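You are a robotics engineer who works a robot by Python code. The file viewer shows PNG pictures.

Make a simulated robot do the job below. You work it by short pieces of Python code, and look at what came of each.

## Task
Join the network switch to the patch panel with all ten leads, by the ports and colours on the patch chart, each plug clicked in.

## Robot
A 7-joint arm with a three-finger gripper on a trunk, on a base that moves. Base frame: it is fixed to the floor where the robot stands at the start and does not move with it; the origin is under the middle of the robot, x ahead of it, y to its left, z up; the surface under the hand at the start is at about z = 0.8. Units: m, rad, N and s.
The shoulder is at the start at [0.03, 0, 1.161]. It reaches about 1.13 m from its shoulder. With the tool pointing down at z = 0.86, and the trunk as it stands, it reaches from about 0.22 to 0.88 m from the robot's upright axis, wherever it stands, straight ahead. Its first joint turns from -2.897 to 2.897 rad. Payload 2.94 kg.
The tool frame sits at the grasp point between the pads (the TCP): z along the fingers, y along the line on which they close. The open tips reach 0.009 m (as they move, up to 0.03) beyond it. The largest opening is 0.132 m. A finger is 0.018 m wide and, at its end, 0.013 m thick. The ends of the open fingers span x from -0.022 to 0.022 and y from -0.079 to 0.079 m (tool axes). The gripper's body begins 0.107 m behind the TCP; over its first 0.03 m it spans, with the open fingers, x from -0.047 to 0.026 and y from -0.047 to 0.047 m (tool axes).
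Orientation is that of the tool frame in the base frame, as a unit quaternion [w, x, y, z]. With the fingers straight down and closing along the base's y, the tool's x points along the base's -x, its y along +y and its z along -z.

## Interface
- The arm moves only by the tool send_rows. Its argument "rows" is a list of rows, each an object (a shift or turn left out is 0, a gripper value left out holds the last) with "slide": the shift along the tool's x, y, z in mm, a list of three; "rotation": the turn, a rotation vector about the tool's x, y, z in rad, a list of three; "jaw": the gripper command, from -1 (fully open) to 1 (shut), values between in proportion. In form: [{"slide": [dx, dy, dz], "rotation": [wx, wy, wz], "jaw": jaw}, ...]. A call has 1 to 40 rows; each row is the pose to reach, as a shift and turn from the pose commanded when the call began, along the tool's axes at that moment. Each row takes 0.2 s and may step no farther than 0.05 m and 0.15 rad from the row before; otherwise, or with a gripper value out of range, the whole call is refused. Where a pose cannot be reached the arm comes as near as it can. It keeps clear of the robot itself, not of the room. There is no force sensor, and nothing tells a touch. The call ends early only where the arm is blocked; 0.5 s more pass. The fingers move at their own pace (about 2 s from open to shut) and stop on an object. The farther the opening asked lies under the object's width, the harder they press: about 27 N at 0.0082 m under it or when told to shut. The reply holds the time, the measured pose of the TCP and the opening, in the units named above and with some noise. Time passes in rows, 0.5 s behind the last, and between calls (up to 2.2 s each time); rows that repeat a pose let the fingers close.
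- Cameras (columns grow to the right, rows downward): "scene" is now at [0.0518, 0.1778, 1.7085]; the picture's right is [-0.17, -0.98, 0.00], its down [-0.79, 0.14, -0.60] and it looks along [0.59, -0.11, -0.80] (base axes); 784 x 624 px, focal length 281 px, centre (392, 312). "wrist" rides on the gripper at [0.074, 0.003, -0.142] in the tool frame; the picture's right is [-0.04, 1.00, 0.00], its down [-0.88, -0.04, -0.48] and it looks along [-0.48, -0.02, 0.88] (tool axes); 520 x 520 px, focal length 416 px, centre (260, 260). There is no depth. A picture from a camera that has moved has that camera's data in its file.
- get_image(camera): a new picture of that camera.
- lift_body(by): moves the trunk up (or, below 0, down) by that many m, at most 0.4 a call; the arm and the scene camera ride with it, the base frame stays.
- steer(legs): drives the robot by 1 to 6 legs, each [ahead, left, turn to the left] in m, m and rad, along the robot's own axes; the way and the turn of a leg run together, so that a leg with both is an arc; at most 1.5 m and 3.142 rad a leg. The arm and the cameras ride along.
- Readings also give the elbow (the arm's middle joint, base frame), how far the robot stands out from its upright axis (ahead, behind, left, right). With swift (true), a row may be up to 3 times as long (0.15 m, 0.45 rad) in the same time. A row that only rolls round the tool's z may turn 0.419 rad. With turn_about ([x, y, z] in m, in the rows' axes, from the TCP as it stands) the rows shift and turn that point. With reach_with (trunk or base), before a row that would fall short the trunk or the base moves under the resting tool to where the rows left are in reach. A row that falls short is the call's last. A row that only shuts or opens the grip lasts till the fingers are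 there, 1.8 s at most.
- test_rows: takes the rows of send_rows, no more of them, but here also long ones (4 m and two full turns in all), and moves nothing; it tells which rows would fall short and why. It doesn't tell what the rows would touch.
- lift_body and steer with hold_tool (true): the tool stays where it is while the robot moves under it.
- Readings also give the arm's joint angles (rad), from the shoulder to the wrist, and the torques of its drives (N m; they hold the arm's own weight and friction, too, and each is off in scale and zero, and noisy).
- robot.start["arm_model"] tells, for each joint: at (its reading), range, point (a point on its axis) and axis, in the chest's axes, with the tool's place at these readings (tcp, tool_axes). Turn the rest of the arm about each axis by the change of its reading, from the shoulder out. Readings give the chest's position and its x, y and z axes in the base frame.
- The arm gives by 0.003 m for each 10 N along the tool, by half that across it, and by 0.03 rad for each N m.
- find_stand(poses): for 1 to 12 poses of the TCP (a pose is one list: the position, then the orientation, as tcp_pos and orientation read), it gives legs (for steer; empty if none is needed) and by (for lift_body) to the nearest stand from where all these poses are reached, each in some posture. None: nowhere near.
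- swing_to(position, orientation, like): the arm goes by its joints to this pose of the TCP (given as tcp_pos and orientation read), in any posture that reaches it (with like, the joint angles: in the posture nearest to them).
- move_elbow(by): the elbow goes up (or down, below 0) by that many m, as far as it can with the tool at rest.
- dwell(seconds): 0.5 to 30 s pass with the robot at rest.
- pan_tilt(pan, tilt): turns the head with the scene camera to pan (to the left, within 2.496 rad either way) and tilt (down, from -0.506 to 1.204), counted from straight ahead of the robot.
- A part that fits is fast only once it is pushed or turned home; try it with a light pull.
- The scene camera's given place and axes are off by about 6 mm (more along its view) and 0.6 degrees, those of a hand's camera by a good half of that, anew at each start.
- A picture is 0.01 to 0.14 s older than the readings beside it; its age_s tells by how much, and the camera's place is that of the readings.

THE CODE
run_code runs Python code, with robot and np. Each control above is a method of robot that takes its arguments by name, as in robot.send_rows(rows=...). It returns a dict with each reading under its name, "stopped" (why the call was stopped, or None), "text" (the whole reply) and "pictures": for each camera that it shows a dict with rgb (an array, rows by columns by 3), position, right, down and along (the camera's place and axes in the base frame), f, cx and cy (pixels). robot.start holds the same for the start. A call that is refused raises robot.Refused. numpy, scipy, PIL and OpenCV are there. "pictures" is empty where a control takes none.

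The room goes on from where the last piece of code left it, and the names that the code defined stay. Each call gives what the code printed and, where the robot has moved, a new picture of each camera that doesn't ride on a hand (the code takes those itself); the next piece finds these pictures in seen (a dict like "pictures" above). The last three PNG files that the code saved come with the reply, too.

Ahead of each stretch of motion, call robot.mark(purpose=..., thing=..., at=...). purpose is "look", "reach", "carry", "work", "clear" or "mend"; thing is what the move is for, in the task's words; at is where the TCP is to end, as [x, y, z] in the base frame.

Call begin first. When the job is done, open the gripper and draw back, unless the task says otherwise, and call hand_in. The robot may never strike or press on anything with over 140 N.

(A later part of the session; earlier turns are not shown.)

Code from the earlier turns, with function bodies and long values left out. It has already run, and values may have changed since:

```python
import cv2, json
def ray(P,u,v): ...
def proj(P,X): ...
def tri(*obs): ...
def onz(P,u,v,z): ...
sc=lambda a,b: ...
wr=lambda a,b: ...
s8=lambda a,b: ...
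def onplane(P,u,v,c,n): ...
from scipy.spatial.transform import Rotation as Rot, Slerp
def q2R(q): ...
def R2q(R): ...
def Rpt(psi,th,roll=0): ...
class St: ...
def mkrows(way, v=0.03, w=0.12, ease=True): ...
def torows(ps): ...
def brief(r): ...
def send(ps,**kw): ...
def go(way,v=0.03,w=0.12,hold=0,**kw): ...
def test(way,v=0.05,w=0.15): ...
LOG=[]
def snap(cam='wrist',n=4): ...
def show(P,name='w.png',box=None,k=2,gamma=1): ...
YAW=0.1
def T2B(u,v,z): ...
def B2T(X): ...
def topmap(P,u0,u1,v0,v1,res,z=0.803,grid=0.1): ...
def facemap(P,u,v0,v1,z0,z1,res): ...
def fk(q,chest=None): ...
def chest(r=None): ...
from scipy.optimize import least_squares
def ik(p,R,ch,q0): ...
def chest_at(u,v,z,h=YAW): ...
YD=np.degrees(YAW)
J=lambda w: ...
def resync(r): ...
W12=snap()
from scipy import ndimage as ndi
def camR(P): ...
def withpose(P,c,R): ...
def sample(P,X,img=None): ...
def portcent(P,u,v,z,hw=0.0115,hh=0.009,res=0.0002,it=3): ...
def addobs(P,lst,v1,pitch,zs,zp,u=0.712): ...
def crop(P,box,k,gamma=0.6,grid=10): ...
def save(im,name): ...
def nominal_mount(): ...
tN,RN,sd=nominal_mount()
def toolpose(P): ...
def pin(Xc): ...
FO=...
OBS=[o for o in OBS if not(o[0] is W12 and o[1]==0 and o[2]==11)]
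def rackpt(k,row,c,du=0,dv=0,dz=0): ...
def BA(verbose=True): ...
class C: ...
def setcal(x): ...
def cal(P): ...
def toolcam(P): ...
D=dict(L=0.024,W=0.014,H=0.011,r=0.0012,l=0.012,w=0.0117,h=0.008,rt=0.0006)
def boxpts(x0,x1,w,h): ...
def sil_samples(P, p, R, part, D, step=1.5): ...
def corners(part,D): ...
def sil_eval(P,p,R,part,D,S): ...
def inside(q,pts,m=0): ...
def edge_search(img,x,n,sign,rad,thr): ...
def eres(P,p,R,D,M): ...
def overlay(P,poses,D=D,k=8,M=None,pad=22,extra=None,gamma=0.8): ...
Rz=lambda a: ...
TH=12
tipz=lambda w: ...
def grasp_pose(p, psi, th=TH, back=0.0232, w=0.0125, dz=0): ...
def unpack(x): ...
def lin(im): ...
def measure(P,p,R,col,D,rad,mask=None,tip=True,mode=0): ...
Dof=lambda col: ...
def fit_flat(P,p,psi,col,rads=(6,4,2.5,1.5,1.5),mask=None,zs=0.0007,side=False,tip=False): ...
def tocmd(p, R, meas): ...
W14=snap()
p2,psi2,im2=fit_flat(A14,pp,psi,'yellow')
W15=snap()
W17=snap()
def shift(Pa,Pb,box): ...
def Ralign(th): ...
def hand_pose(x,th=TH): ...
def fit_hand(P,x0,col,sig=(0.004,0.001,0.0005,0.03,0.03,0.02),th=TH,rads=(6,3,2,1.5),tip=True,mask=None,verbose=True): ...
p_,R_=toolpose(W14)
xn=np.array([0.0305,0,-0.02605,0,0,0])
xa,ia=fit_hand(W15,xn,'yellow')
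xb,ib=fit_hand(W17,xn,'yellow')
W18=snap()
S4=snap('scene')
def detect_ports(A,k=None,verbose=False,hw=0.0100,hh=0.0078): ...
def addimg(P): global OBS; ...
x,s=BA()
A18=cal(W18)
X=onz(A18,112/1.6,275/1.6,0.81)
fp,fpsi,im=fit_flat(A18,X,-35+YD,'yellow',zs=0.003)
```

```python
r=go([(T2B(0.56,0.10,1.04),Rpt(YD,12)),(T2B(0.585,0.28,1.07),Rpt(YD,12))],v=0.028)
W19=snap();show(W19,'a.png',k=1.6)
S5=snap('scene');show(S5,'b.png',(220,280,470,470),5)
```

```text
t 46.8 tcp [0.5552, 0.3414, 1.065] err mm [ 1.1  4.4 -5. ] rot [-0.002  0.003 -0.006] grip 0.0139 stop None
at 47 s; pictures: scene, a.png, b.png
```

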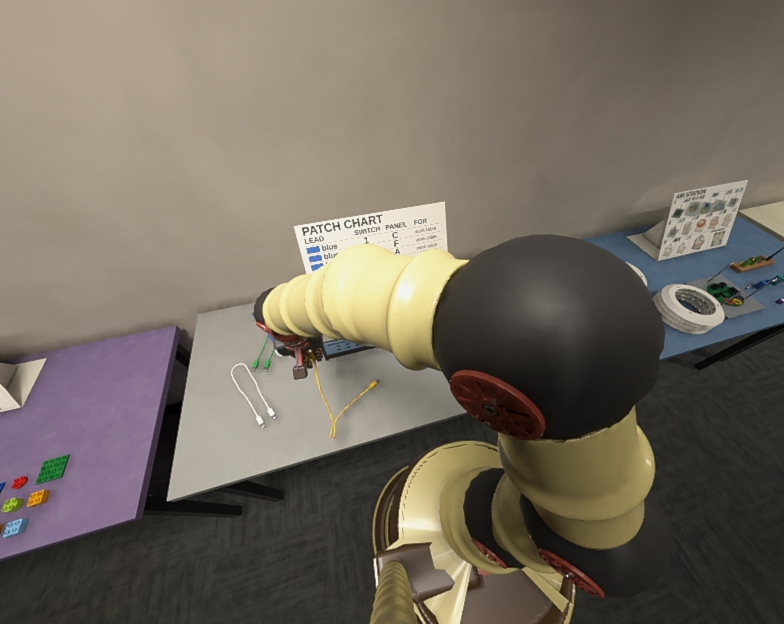

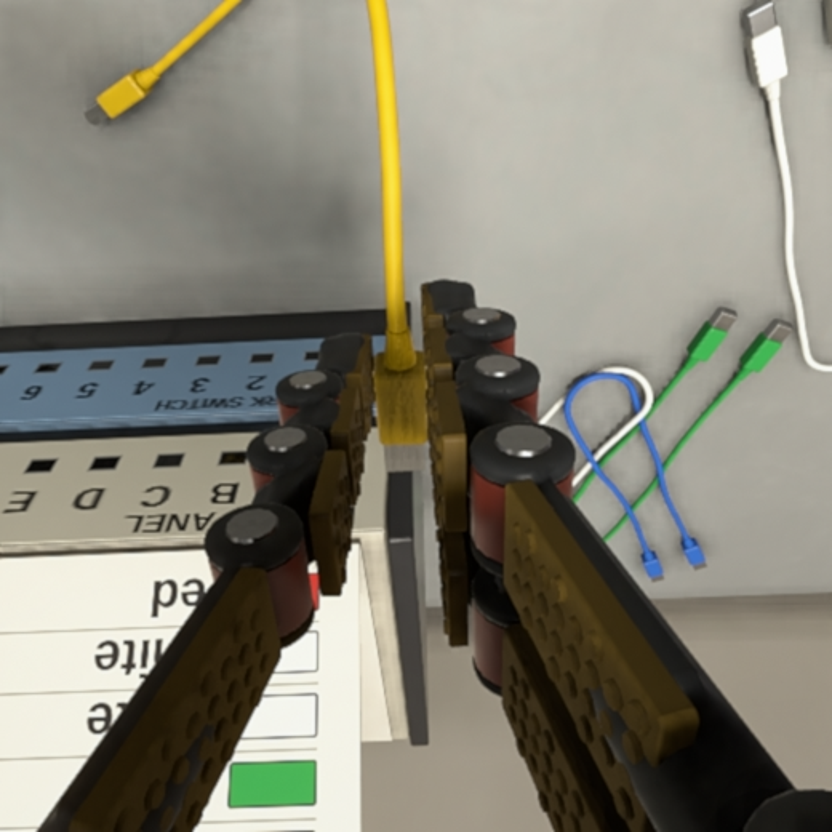

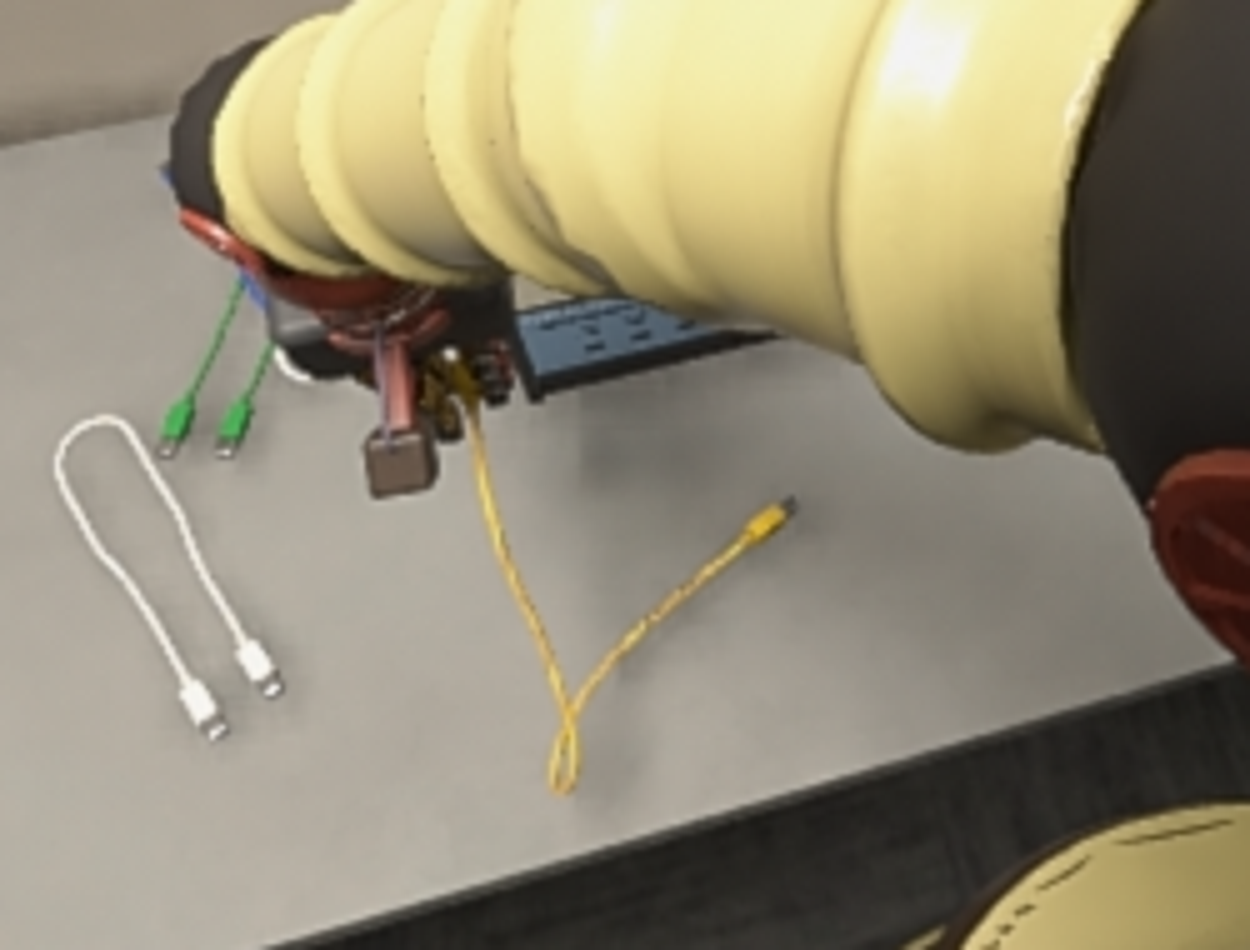

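```python
print(r['chest position'],r['chest axes'],r['joint angles'],r['trunk travel left (down, up)'])
r=go([(T2B(0.61,0.33,1.16),Rpt(YD,12)),(T2B(0.62,0.36,1.21),Rpt(YD,12))],v=0.022)
W20=snap();show(W20,'a.png',k=1.6)
S6=snap('scene');show(S6,'b.png',(200,280,450,470),5)
print(r['chest position'],r['chest axes'],r['joint angles'])
```

```text
[0.1342, 0.0241, 1.1613] [[1.0, 0.0002, -0.0028], [-0.0002, 1.0, -0.003], [0.0028, 0.003, 1.0]] [-0.749, -0.024, 0.438, 1.881, -0.201, 0.689, 0.799] [-0.225, 0.315]
t 49.7 tcp [0.5801, 0.4206, 1.2066] err mm [-0.9  0.5 -3.4] rot [-0.002  0.003 -0.006] grip 0.0139 stop None
[0.1343, 0.0245, 1.1613] [[1.0, 0.0001, -0.003], [-0.0001, 1.0, -0.0034], [0.003, 0.0034, 1.0]] [-0.827, 0.077, 0.269, 1.595, -0.161, 1.049, 0.801]
at 50 s; pictures: scene, a.png, b.png
```

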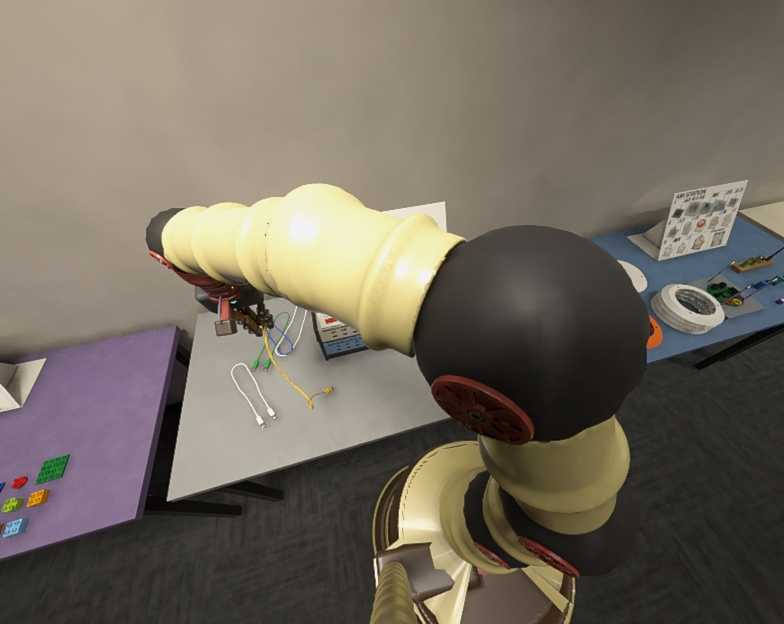

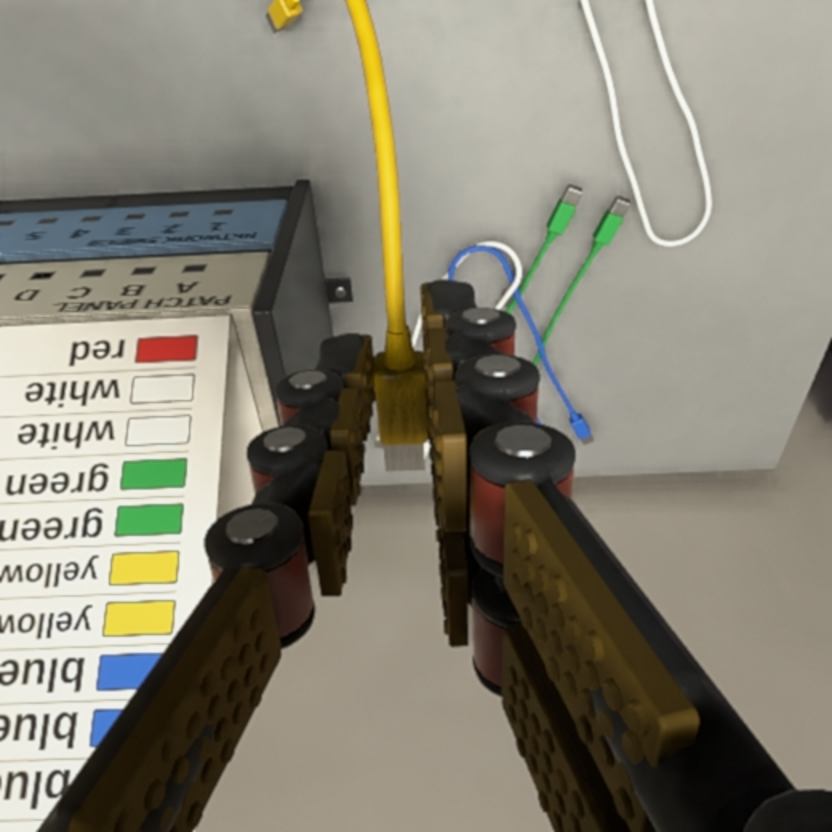

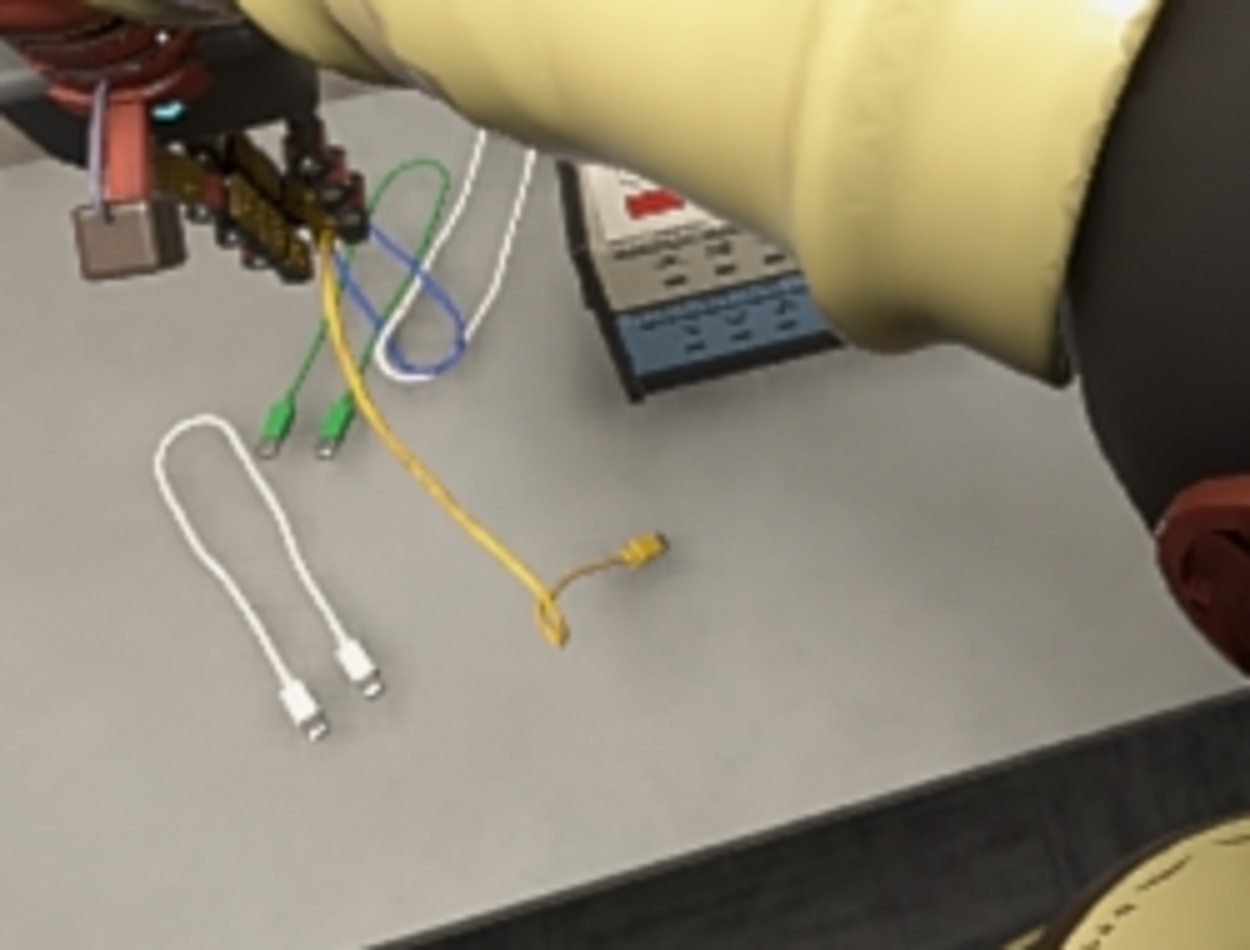

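```python
r=go([(T2B(0.66,0.43,1.235),Rpt(YD,12)),(T2B(0.68,0.45,1.215),Rpt(YD,12))],v=0.02)
W21=snap();S7=snap('scene');show(S7,'a.png',(180,280,400,470),4)
r=go([(T2B(0.65,0.39,1.14),Rpt(YD,12)),(T2B(0.62,0.30,1.04),Rpt(YD,12))],v=0.022)
W22=snap();show(W22,'c.png',k=1.6)
S8=snap('scene');show(S8,'b.png',(180,280,400,470),4)
```

```text
t 51.8 tcp [0.6316, 0.5164, 1.2115] err mm [-0.1  0.8 -3.5] rot [-0.002  0.003 -0.006] grip 0.0139 stop None
t 55.3 tcp [0.5866, 0.3607, 1.0357] err mm [-0.4  0.3 -4.3] rot [-0.     0.003 -0.005] grip 0.0139 stop None
at 55 s; pictures: scene, a.png, c.png, b.png
```

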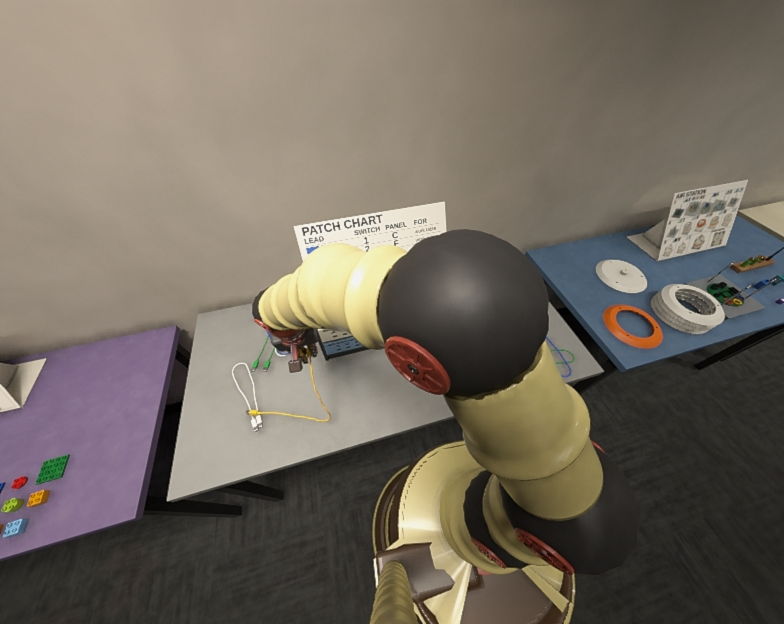

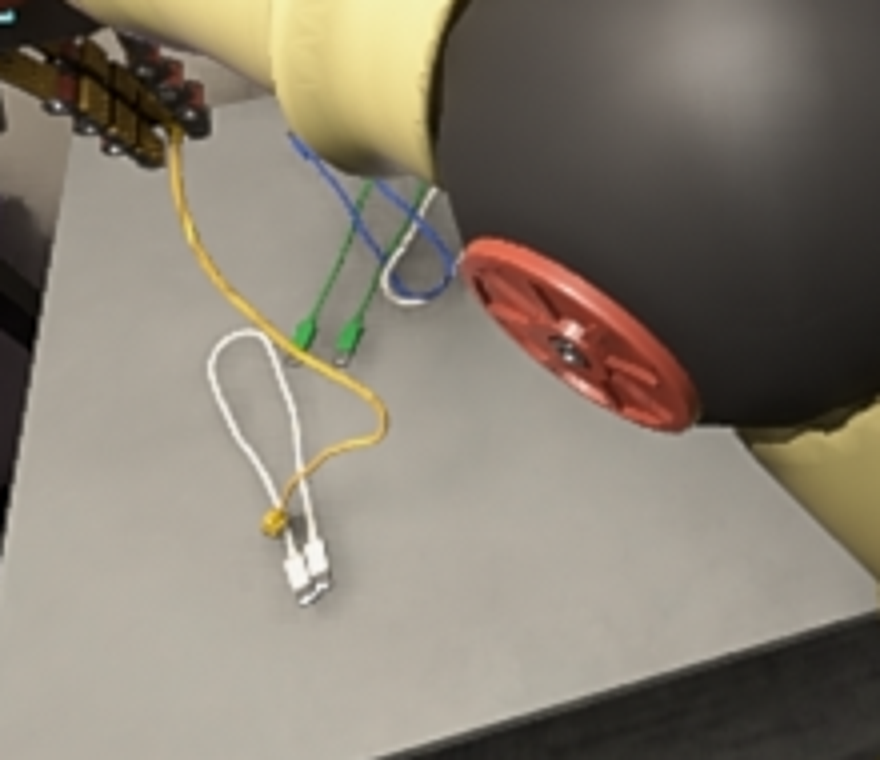

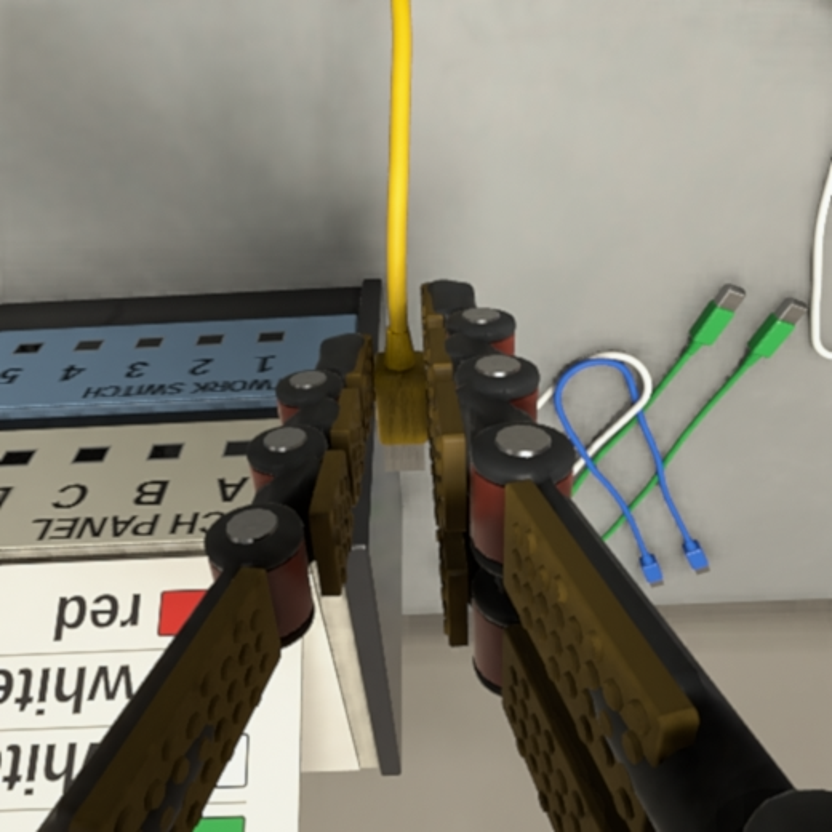

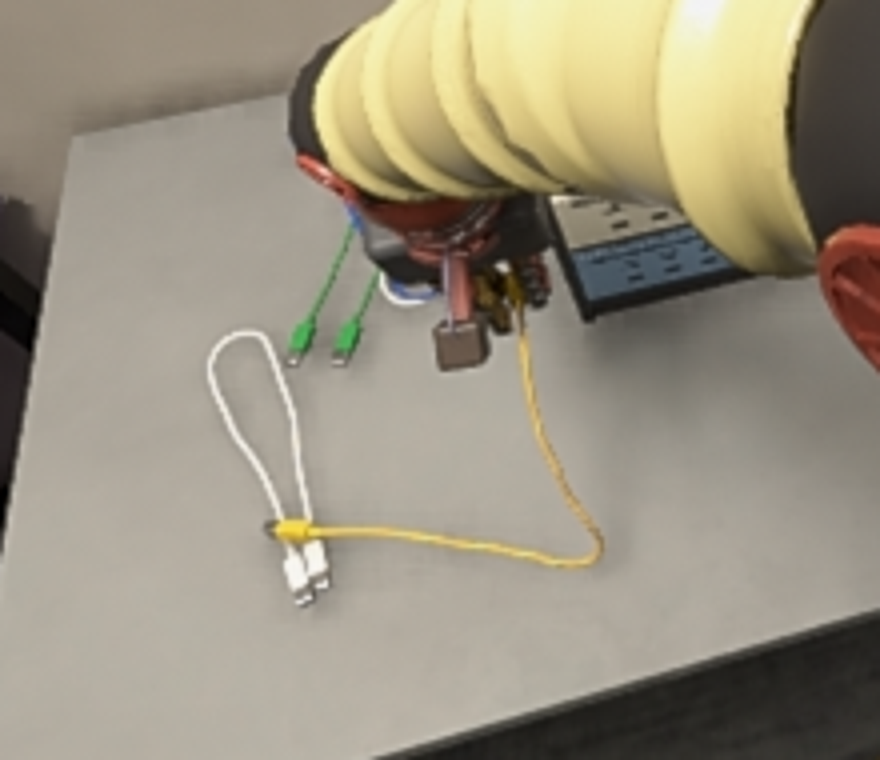

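```python
Q0=toolcam(W22)
def handmask(x,th=TH):
    # hide the edge that the finger pair covers
    p,R=hand_pose(x,th);m=np.zeros((520,520),np.uint8)
    q=proj(Q0,p+np.array([[0.0005,0.0057,0.0058],[0.0005,0.012,0.0058],[-0.032,0.012,-0.0058],[-0.032,0.0057,-0.0058]])@R.T)
    cv2.fillConvexPoly(m,np.round(q).astype(np.int32),1);return m>0
xn=np.array([0.0295,0,-0.0265,0,0,0])
ims=[]
for P in(W15,W17,W18,W20,W22):
    xa,ia=fit_hand(P,xn,'yellow',mask=handmask(xn),sig=(0.004,0.001,0.0003,0.03,0.02,0.01));ims.append(ia)
save(np.hstack([ims[0],ims[3]]),'a.png')
def port_tool(row,c,x,d,th=TH,dv=0,dz=0):
    # tool pose that puts the held plug's body front d before the face
    Rw=Rz(YAW+C.k[5]);pw=rackpt(C.k,row,c,-d,dv,dz);ph,Rh=hand_pose(x,th)
    R=Rw@Rh.T;return pw-R@ph,R
xh=xn.copy()
p,R=port_tool(0,3,xh,0.0115+0.015)
r=go([(T2B(0.62,0.21,0.95),R),(p+T2B(-0.012,0,0.012),R,None,0.015),(p,R,None,0.008)],v=0.022)
W23=snap();show(W23,'c.png',k=1.8)
S9=snap('scene');show(S9,'b.png',(200,300,420,460),4)
```

```text
hand fit mm [ 29.4   -0.1  -26.54] yaw,pitch,roll deg [-1.6  0.7  0. ] rms 0.28 n 109
hand fit mm [ 29.42   0.04 -26.55] yaw,pitch,roll deg [-1.2  0.8  0. ] rms 0.26 n 108
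hand fit mm [ 29.24   0.38 -26.5 ] yaw,pitch,roll deg [-0.4  0.1  0. ] rms 0.33 n 103
hand fit mm [ 29.16   0.14 -26.52] yaw,pitch,roll deg [-1.5  0.1  0. ] rms 0.32 n 112
hand fit mm [ 29.21   0.04 -26.51] yaw,pitch,roll deg [-1.6 -0.1 -0.1] rms 0.25 n 104
t 58.3 tcp [0.6365, 0.2278, 0.8824] err mm [ 0.9  1.2 -3.5] rot [-0.002  0.003 -0.001] grip 0.0139 stop None
at 58 s; pictures: scene, a.png, c.png, b.png
```

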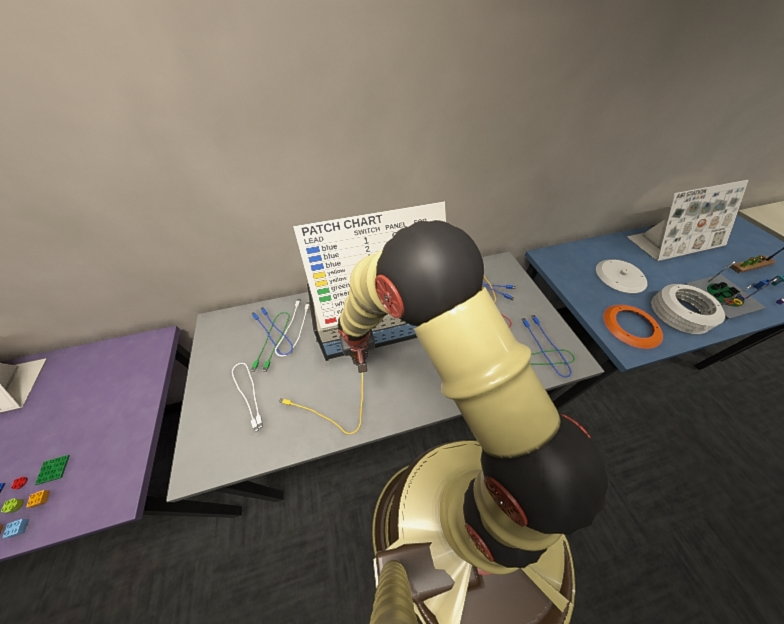

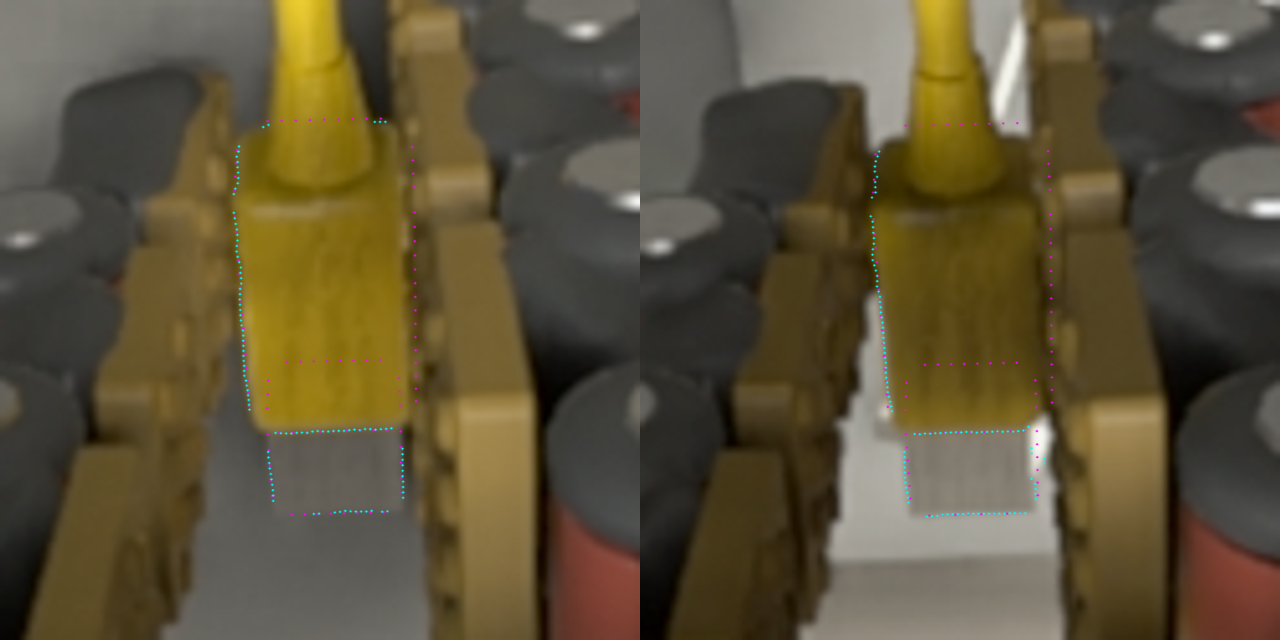

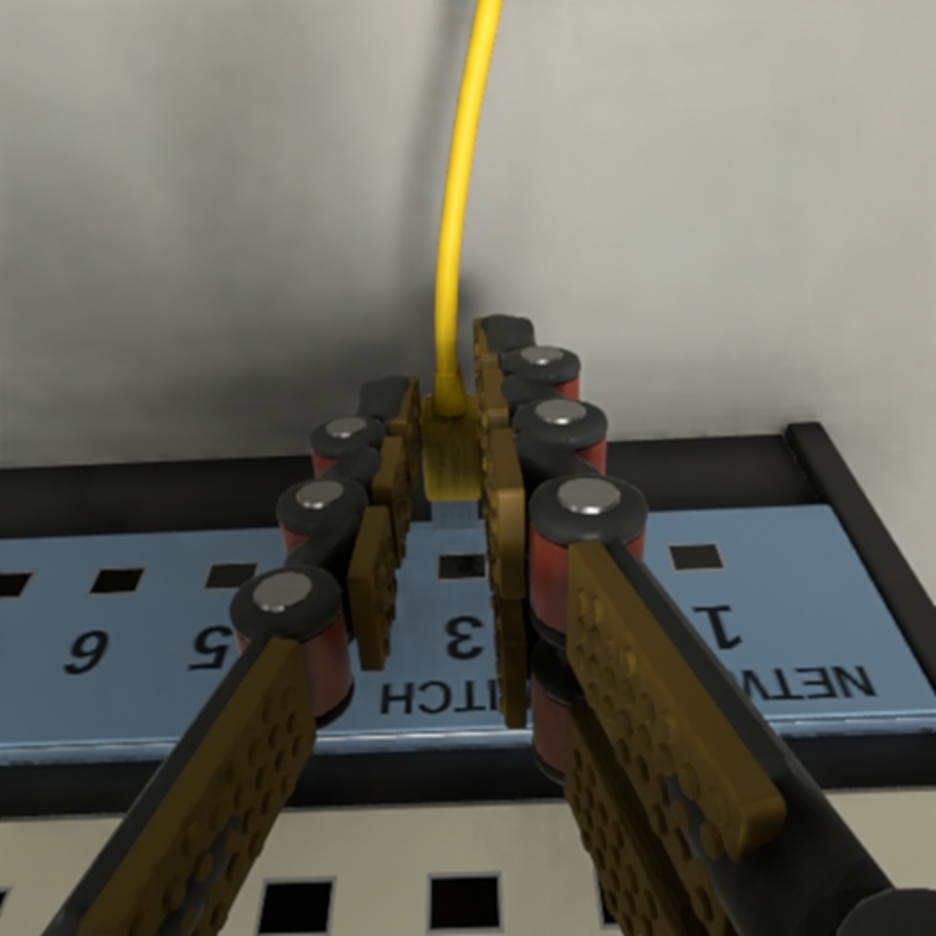

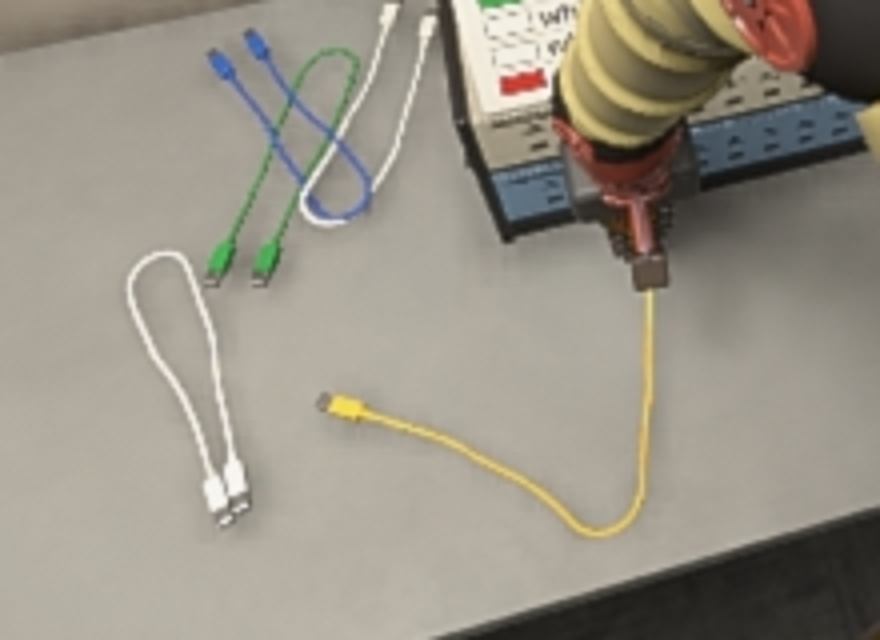

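```python
def pnp(P,verbose=True,A=None):
    A=A or cal(P);c0=A['position'];R0=camR(A);Q=A
    for it in range(2):
        o=detect_ports(Q)
        if not o: print('no ports');return A,o
        X=np.array([rackpt(C.k,a,b) for a,b,_ in o]);y=np.array([a[2] for a in o])
        f=lambda e:np.r_[((pin((X-c0-e[:3])@(Rot.from_rotvec(e[3:]).as_matrix()@R0))-y)/0.15).ravel(),e[:3]/0.001,e[3:]/0.0025]
        s=least_squares(f,np.zeros(6),x_scale=1e-3,loss='soft_l1',f_scale=2);e=s.x
        Q=withpose(P,c0+e[:3],Rot.from_rotvec(e[3:]).as_matrix()@R0)
    if verbose: print('pnp',[(a,b) for a,b,_ in o],'corr',(e*1000).round(1),'rms px',(0.15*np.sqrt(np.mean(s.fun[:-6]**2))).round(2))
    return Q,o
def tool_of(Q):
    R=camR(Q)@C.Rc.T;return Q['position']-R@C.tc,R
def rel(Q,x,row,c,th=TH):
    p,R=tool_of(Q);ph,Rh=hand_pose(x,th);Rw=Rz(YAW+C.k[5])
    tipc=p+R@(ph+Rh@[D['l'],0,0]);e=Rw.T@(tipc-rackpt(C.k,row,c));ang=Rot.from_matrix(Rw.T@R@Rh).as_euler('zyx',degrees=True)
    print('tip rel. port (in,left,up) mm',(e*1000).round(2),'yaw,pitch,roll',ang.round(1));return e,ang
detect_ports(cal(W23),verbose=True)
Q,o=pnp(W23)
xa,ia=fit_hand(W23,xn,'yellow',mask=handmask(xn),sig=(0.004,0.001,0.0003,0.03,0.02,0.01));rel(Q,xa,0,3)
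save(np.hstack([crop(P,(220,195,285,325),7,0.6,0) for P in(W15,W20,W23)]),'a.png');save(ia,'b.png')
```

```text
0 1 1.4 -0.7 112 0.02 0.35
0 2 0.3 0.2 290 0.57 0.96
0 3 6.8 0.1 154 0.91 0.47
0 4 -1.8 -5.1 119 1.03 0.24
0 5 3.2 0.6 153 0.6 0.34
0 6 1.3 -0.5 110 0.04 0.17
code31:20: RuntimeWarning: invalid value encountered in scalar divide
  if verbose: print(row,c,round(dv*1e3,1),round(dz*1e3,1),round(ar),round(ok,2),round(dk/bg,2))
1 1 -2.4 6.9 5 215621.1 nan
1 2 -0.4 6.1 5 570391.7 nan
1 3 0.8 5.4 6 566654.56 nan
1 4 1.2 4.5 5 551108.4 nan
pnp [(0, 1), (0, 6)] corr [ 0.2 -1.   0.4 -0.4 -0.5 -1.5] rms px 0.01
hand fit mm [ 29.36  -0.18 -26.55] yaw,pitch,roll deg [-2.   0.8 -0. ] rms 0.3 n 115
tip rel. port (in,left,up) mm [-15.09  -0.86  -2.86] yaw,pitch,roll [-2.2  0.9 -0.1]
at 58 s; pictures: a.png, b.png
```

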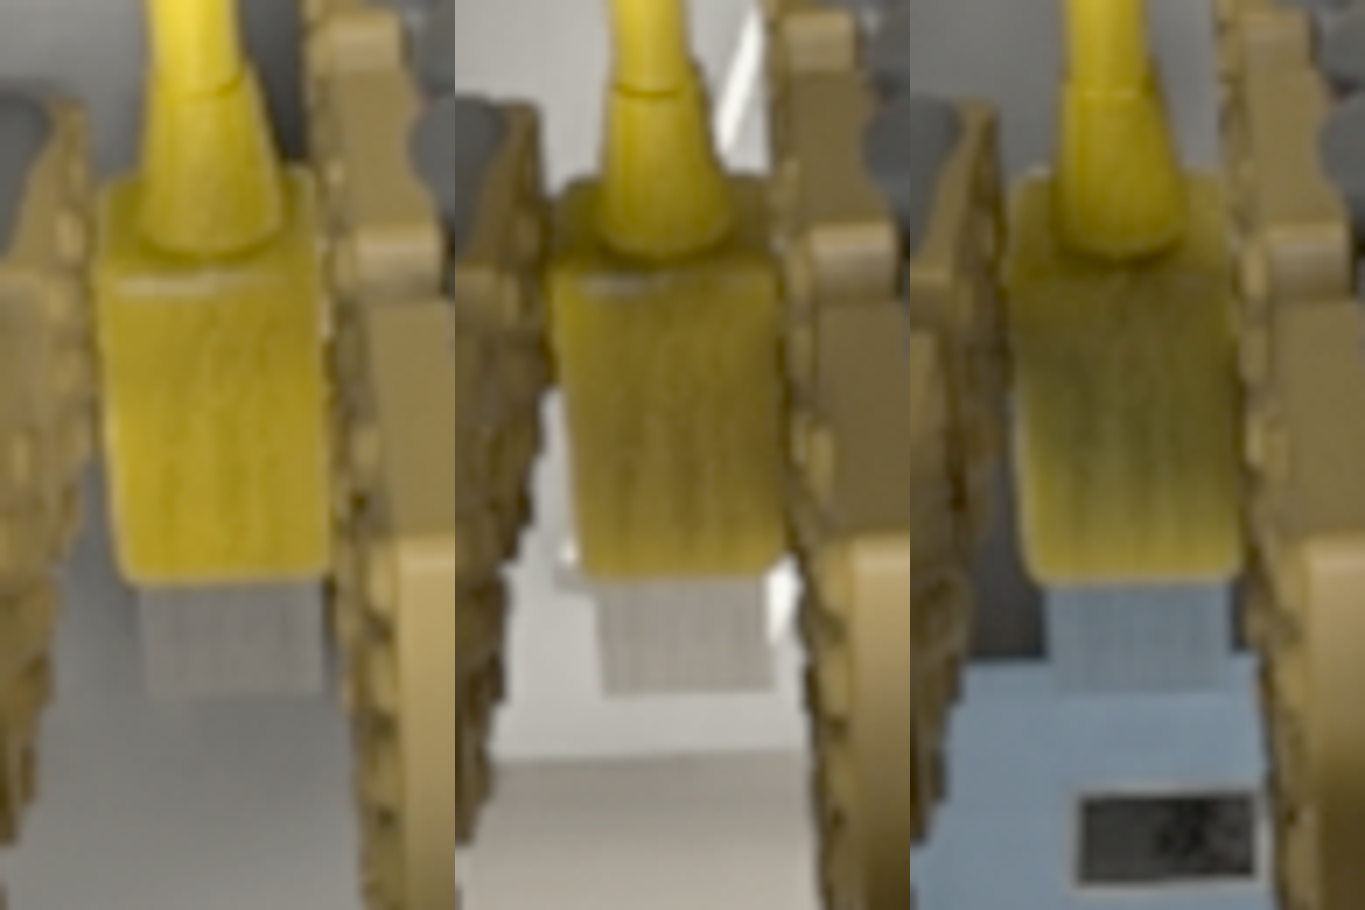

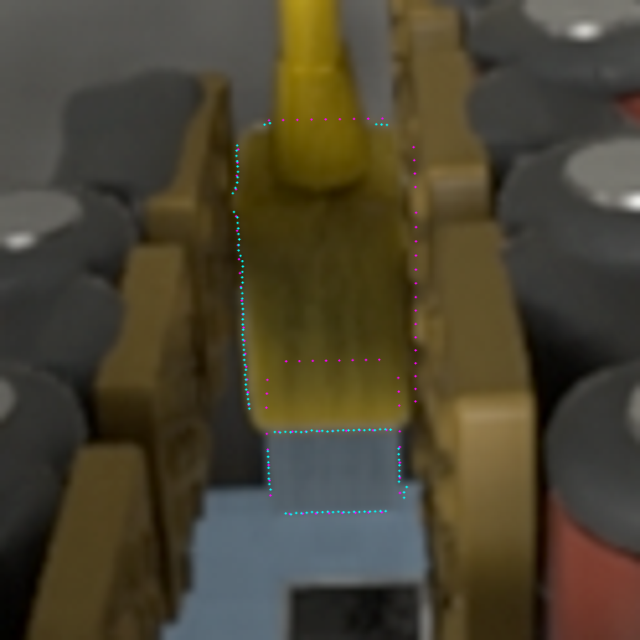

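```python
def polymask(polys,sc=1.8,dil=3):
    m=np.zeros((520,520),np.uint8)
    for p in polys: cv2.fillPoly(m,[np.round(np.array(p)/sc).astype(np.int32)],1)
    return cv2.dilate(m,np.ones((2*dil+1,2*dil+1),np.uint8))>0
THUMB=[(360,385),(418,375),(422,430),(410,530),(400,565),(392,660),(362,670),(353,690),(318,725),(300,770),(215,936),(50,936),(60,915),(236,640),(230,600),(260,570),(285,560),(277,510),(300,480),(315,478),(310,435),(330,418),(358,416)]
PAIR=[(474,320),(530,315),(536,345),(578,360),(580,400),(605,420),(606,475),(645,505),(645,560),(855,890),(936,885),(936,936),(620,936),(565,785),(533,760),(530,725),(505,728),(490,600),(480,500)]
PLUG=[(420,380),(482,380),(484,532),(426,532)]
MCLOSED=polymask([THUMB,PAIR,PLUG],dil=2)
def fingermask(w):
    if w<0.017: return MCLOSED
    m=np.zeros((520,520),bool)
    for poly,sg in((THUMB,-1),(PAIR,1)):
        p=np.array(poly,float);sh=(w-0.014)/2*416*1.8/np.interp(p[:,1],[320,500,720,936],[0.17,0.125,0.1,0.13]);p[:,0]+=sg*sh;m|=polymask([p],dil=8)
    return m
FILLED=set();C.pw,C.ph=0.0124,0.0087
def port_edges(A,mask,rad=3,k=None):
    k=C.k if k is None else k;L=lin(A['rgb'].astype(float)).mean(-1)*255;E=[]
    for row in(0,1):
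        for c in range(1,13):
            if (row,c) in FILLED: continue
            X=rackpt(k,row,c)
            if (X-A['position'])@A['along']<0.05 or np.abs(proj(A,X)-260).max()>300: continue
            for a,b in((1,0),(-1,0),(0,1),(0,-1)):
                for t in np.linspace(-0.7,0.7,7): E.append((row,c,a if a else t,b if b else t,a,b))
    if not E: return None
    E=np.array(E);X=edgeX(k,C.pw,C.ph,E);x=proj(A,X)
    E2=E.copy();E2[:,2]+=0.05*np.abs(E[:,5]);E2[:,3]+=0.05*np.abs(E[:,4]);t=proj(A,edgeX(k,C.pw,C.ph,E2))-x;t/=np.linalg.norm(t,axis=1)[:,None]
    E3=E.copy();E3[:,2:4]+=0.05*E[:,4:6];n=np.c_[t[:,1],-t[:,0]];n*=np.sign((n*(proj(A,edgeX(k,C.pw,C.ph,E3))-x)).sum(1))[:,None]
    ok=(x>4).all(1)&(x<516).all(1)
    if mask is not None: ok&=~mask[np.clip(x[:,1],0,519).astype(int),np.clip(x[:,0],0,519).astype(int)]
    E,x,n=E[ok],x[ok],n[ok]
    if len(E)==0: return None
    off,g=edge_search(L,x,n,-1,rad,4);y=x+n*off[:,None]
    def at(q,im): return ndi.map_coordinates(im,[q[:,1]-0.5,q[:,0]-0.5],order=1,mode='nearest')
    ins=at(y-2*n,L);out=at(y+3.5*n,L);rgbo=np.stack([at(y+4*n,A['rgb'][...,i].astype(float)) for i in range(3)],1)
    g&=(ins<0.45*out)&(ins<22)&(rgbo[:,2]>0.7*rgbo[:,0])&(rgbo[:,0]>0.5*rgbo[:,2])
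    return E[g],y[g],n[g]
def edgeX(k,pw,ph,E):
    u0,v1,zs,zp,pitch,yaw=k[:6];d=-(E[:,1]-6.5)*pitch+E[:,2]*pw/2
    return T2B(u0-d*np.sin(yaw),v1+d*np.cos(yaw),np.where(E[:,0]==0,zs,zp)+E[:,3]*ph/2)
def pnp(P,verbose=True,mask=None,rads=(8,4,2,1.5),sp=0.001,sr=0.0025):
    A=cal(P);c0=A['position'];R0=camR(A);Q=A;e=np.zeros(6)
    mask=fingermask(P['r']['grip_width']) if mask is None else mask
    for rad in rads:
        o=port_edges(Q,mask,rad)
        if o is None or len(o[0])<6: print('no ports');return A,None
        E,y,n=o;X=edgeX(C.k,C.pw,C.ph,E)
        f=lambda e:np.r_[((pin((X-c0-e[:3])@(Rot.from_rotvec(e[3:]).as_matrix()@R0))-y)*n).sum(1),np.tile(np.r_[e[:3]/sp,e[3:]/sr]*0.1,16)]
        s=least_squares(f,e,x_scale=1e-3,loss='cauchy',f_scale=max(0.35,rad/4));e=s.x
        Q=withpose(P,c0+e[:3],Rot.from_rotvec(e[3:]).as_matrix()@R0)
    r_=s.fun[:len(E)];g=np.abs(r_)<0.8
    if verbose: print('pnp',sorted({(int(a),int(b)) for a,b in E[g,:2]}),'n',g.sum(),'/',len(g),'corr',(e*1000).round(1),'rms',np.sqrt(np.mean(r_[g]**2)).round(2))
    return Q,(E[g],y[g],n[g])
EOBS={}
def BA2(verbose=True):
    imgs=[LOG[i] for i in EOBS];tp=[toolpose(P) for P in imgs];old=[o for o in OBS if o[0]['id'] not in EOBS]
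    for o in old:
        if not any(o[0] is P for P in imgs): imgs.append(o[0]);tp.append(toolpose(o[0]))
    idx={P['id']:i for i,P in enumerate(imgs)};N0=20
    x0=np.r_[C.tc-tN,Rot.from_matrix(RN.T@C.Rc).as_rotvec(),C.k,C.tip,0,0.009,0.013,C.pw,C.ph,np.zeros(6*len(imgs))]
    def f(x):
        tc=tN+x[:3];Rc=RN@Rot.from_rotvec(x[3:6]).as_matrix();k=x[6:12];res=[x[:3]/0.004,x[3:6]/0.006];cams=[]
        for i,(p,R) in enumerate(tp):
            e=x[N0+6*i:N0+6+6*i];R_=Rot.from_rotvec(e[3:]).as_matrix()@R;cams.append((p+e[:3]+R_@tc,R_@Rc));res+=[e[:3]/0.0005,e[3:]/0.0012]
        for P,row,c,px in old:
            cp,cR=cams[idx[P['id']]];res.append((pin((rackpt(k,row,c)-cp)@cR)-px)/0.15)
        for i,(E,y,n) in EOBS.items():
            cp,cR=cams[idx[i]];res.append(((pin((edgeX(k,x[18],x[19],E)-cp)@cR)-y)*n).sum(1)/0.45)
        for g,w,s,xx,u,v in FO:
            hw,off=x[16],x[17];X={0.009:hw,-0.009:-hw,0.022:off+hw,0.004:off-hw,-0.004:-off+hw,-0.022:-off-hw}[xx]
            res.append((pin((np.array([X,s*(w/2+x[15]),x[12+g]])-tc)@Rc)-[u,v])/0.6)
        res.append([(x[13]-0.009)/0.001,x[15]/0.0015,(x[16]-0.009)/0.0005,(x[17]-0.013)/0.0005])
        return np.concatenate(res)
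    s=least_squares(f,x0,x_scale=0.001);x=s.x;sd=np.sqrt(np.diag(np.linalg.inv(s.jac.T@s.jac)))
    if verbose:
        for n,a,b in zip('tx ty tz rx ry rz u0 vc zs zp pitch yaw tip49 tip132 tip12 dy hw off pw ph'.split(),x,sd): print(n,round(a*1000,2),'+-',round(b*1000,2),end='; ')
        print('\nchi2',round(2*s.cost),len(s.fun)-len(x));print((x[N0:].reshape(-1,6)*1000).round(1))
    setcal(x);C.pw,C.ph=x[18:20];return x
for it in range(2):
    for P in(W12,W18,W19,W22,W23):
        Q,o=pnp(P);EOBS[P['id']]=o
    x=BA2()
Q,o=pnp(W23);im=crop(W23,(0,260,520,520),3,0.8,0)
for a in o[1]: cv2.circle(im,(int(a[0]*3),int((a[1]-260)*3)),2,(0,255,0),-1)
save(im,'a.png')
xa,ia=fit_hand(W23,xn,'yellow',mask=handmask(xn),sig=(0.004,0.001,0.0003,0.03,0.02,0.01));rel(Q,xa,0,3)
```

```text
pnp [(0, 3), (0, 4), (0, 5), (0, 8), (0, 9), (0, 10), (0, 11), (1, 4), (1, 5), (1, 8), (1, 9), (1, 10), (1, 11)] n 225 / 276 corr [-1.3  1.5 -0.8 -1.8 -4.1 -2.4] rms 0.31
pnp [(0, 1), (0, 2), (0, 3), (0, 4), (0, 7), (0, 8), (0, 11), (0, 12), (1, 3), (1, 7), (1, 8), (1, 9), (1, 12)] n 252 / 307 corr [-0.   1.2 -0.5 -1.7  0.9 -2.3] rms 0.36
pnp [(0, 1), (0, 2), (0, 3), (0, 4), (0, 5), (0, 6), (0, 7), (1, 2), (1, 3), (1, 4), (1, 5)] n 227 / 255 corr [ 0.6  0.3 -0.4 -2.  -0.7 -1.4] rms 0.34
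pnp [(0, 1), (0, 2), (0, 3), (0, 4), (0, 5), (1, 1), (1, 2), (1, 3), (1, 4)] n 200 / 227 corr [ 0.9 -0.6 -0.2 -3.  -0.2 -1.1] rms 0.34
pnp [(0, 1), (0, 3), (0, 5), (0, 6), (0, 7), (1, 2), (1, 3), (1, 4)] n 138 / 151 corr [ 0.2 -0.7  0.8 -1.   0.8 -2.1] rms 0.29
tx -2.17 +- 0.22; ty 4.25 +- 0.16; tz 7.53 +- 0.93; rx 2.53 +- 0.8; ry 0.28 +- 0.81; rz 4.39 +- 0.76; u0 710.56 +- 0.32; vc 50.72 +- 0.25; zs 859.16 +- 0.86; zp 944.18 +- 0.88; pitch 31.99 +- 0.03; yaw -3.25 +- 0.96; tip49 29.08 +- 0.99; tip132 7.8 +- 0.91; tip12 27.46 +- 1.04; dy 0.2 +- 0.12; hw 9.0 +- 0.07; off 13.0 +- 0.09; pw 13.07 +- 0.04; ph 9.21 +- 0.04; 
chi2 193 1104
[[-0.6  0.8 -0.2 -0.3 -1.4 -0.5]
 [-0.5  0.6 -0.5 -0.3  1.5 -0.2]
 [ 0.1  0.4  0.3 -0.4  0.6 -0.1]
 [ 0.4 -0.7 -0.4 -0.6 -0.4  0.7]
 [-0.1 -0.6  0.1  1.1  0.5  0.4]
 [ 0.5 -0.3  0.4  0.3  0.5  0.4]
 [ 0.2 -0.2  0.3 -0.3 -0.7 -0.3]]
pnp [(0, 3), (0, 4), (0, 5), (0, 8), (0, 9), (0, 10), (0, 11), (1, 4), (1, 5), (1, 8), (1, 9), (1, 10), (1, 11)] n 285 / 287 corr [-0.7  0.8 -0.  -0.3 -0.9 -0.5] rms 0.28
pnp [(0, 1), (0, 2), (0, 3), (0, 4), (0, 7), (0, 8), (0, 11), (0, 12), (1, 3), (1, 7), (1, 8), (1, 9), (1, 12)] n 309 / 313 corr [-0.1 -0.1 -0.1  1.   2.7  1. ] rms 0.28
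pnp [(0, 1), (0, 2), (0, 3), (0, 4), (0, 5), (0, 6), (0, 7), (1, 2), (1, 3), (1, 4), (1, 5)] n 249 / 249 corr [-0.1  0.3  0.5 -0.   0.2 -0. ] rms 0.21
pnp [(0, 1), (0, 2), (0, 3), (0, 4), (0, 5), (1, 1), (1, 2), (1, 3), (1, 4)] n 225 / 225 corr [ 0.1 -1.  -0.5  0.2 -1.3  0.8] rms 0.24
pnp [(0, 1), (0, 3), (0, 5), (0, 6), (0, 7), (1, 2), (1, 3), (1, 4)] n 156 / 156 corr [-0.  -0.8  0.3  1.3  0.9  0.7] rms 0.2
tx -2.16 +- 0.22; ty 4.1 +- 0.16; tz 7.79 +- 0.93; rx 2.3 +- 0.76; ry 1.09 +- 0.79; rz 4.95 +- 0.75; u0 710.76 +- 0.32; vc 50.88 +- 0.25; zs 858.79 +- 0.86; zp 943.81 +- 0.87; pitch 31.99 +- 0.03; yaw -3.94 +- 0.95; tip49 29.26 +- 0.99; tip132 7.99 +- 0.91; tip12 27.65 +- 1.04; dy 0.19 +- 0.12; hw 9.0 +- 0.07; off 12.99 +- 0.09; pw 13.26 +- 0.03; ph 9.32 +- 0.03; 
chi2 343 1286
[[-0.4  0.7 -0.1 -0.2 -0.3 -0.2]
 [-0.5  0.4 -0.6  0.1  1.6  0.3]
 [ 0.   0.4  0.5 -0.1  0.2 -0.1]
 [ 0.2 -0.8 -0.2  0.3 -1.4  0.7]
 [ 0.1 -0.4 -0.   0.4  0.3  0. ]
 [ 0.4 -0.1  0.2 -0.2 -0.  -0.4]
 [ 0.2 -0.2  0.2 -0.3 -0.5 -0.2]]
pnp [(0, 1), (0, 3), (0, 5), (0, 6), (0, 7), (1, 2), (1, 3), (1, 4)] n 156 / 156 corr [ 0.2 -0.5  0.   0.4  0.7  0.2] rms 0.31
hand fit mm [ 29.45  -0.17 -26.54] yaw,pitch,roll deg [-1.9  0.7 -0. ] rms 0.29 n 115
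tip rel. port (in,left,up) mm [-15.22  -1.    -2.77] yaw,pitch,roll [-2.1  0.9 -0.1]
at 58 s; pictures: a.png
```

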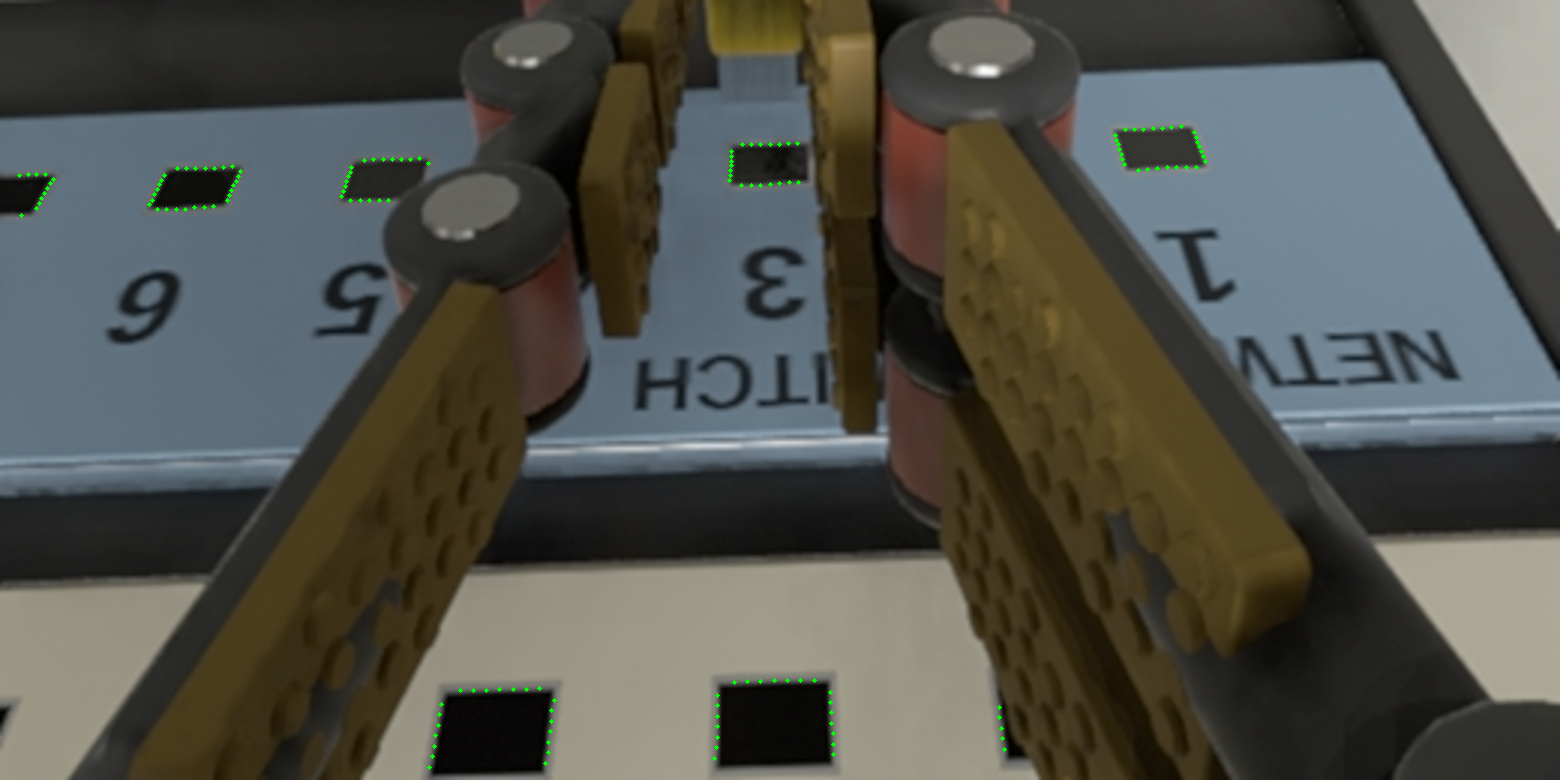

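```python
def aim(Q,x,row,c,gap,th=TH,dv=0,dz=0):
    p,R=port_tool(row,c,x,D['l']+gap,th,dv,dz);return tocmd(p,R,tool_of(Q))
xh=np.array([0.02935,-0.0001,-0.0265,np.radians(-1.6),0,0])
robot.mark(purpose='work',thing='yellow lead into switch port 3',at=port_tool(0,3,xh,0)[0].tolist())
p,R=aim(Q,xh,0,3,0.002)
r=go([(p+T2B(-0.003,0,0),R),(p,R,None,0.003)],v=0.006)
W24=snap();Q,o=pnp(W24)
xa,ia=fit_hand(W24,xh,'yellow',mask=handmask(xn),sig=(0.004,0.001,0.0003,0.03,0.02,0.01),rads=(2,1.5));rel(Q,xa,0,3);rel(Q,xh,0,3)
save(np.hstack([ia,crop(W24,(210,235,290,315),8,0.7,0)]),'a.png');print(r['joint torques'])
```

```text
t 60.1 tcp [0.6487, 0.2287, 0.8868] err mm [-0.1  1.2 -1.6] rot [-0.008  0.004 -0.009] grip 0.0139 stop None
pnp [(0, 1), (0, 5), (0, 6), (0, 7), (1, 3), (1, 4), (1, 5)] n 143 / 143 corr [ 0.5 -0.7 -0.6  1.1 -0.2  0.9] rms 0.33
hand fit mm [ 29.47  -0.17 -26.55] yaw,pitch,roll deg [-2.1  0.5 -0.1] rms 0.31 n 107
tip rel. port (in,left,up) mm [-2.4  -0.06  0.96] yaw,pitch,roll [-0.9  0.5 -0.3]
tip rel. port (in,left,up) mm [-2.52  0.1   1.1 ] yaw,pitch,roll [-0.4  0.1 -0.2]
[0.47, -21.56, -18.84, -9.14, 0.03, -0.54, 0.1]
at 60 s; pictures: scene, a.png
```

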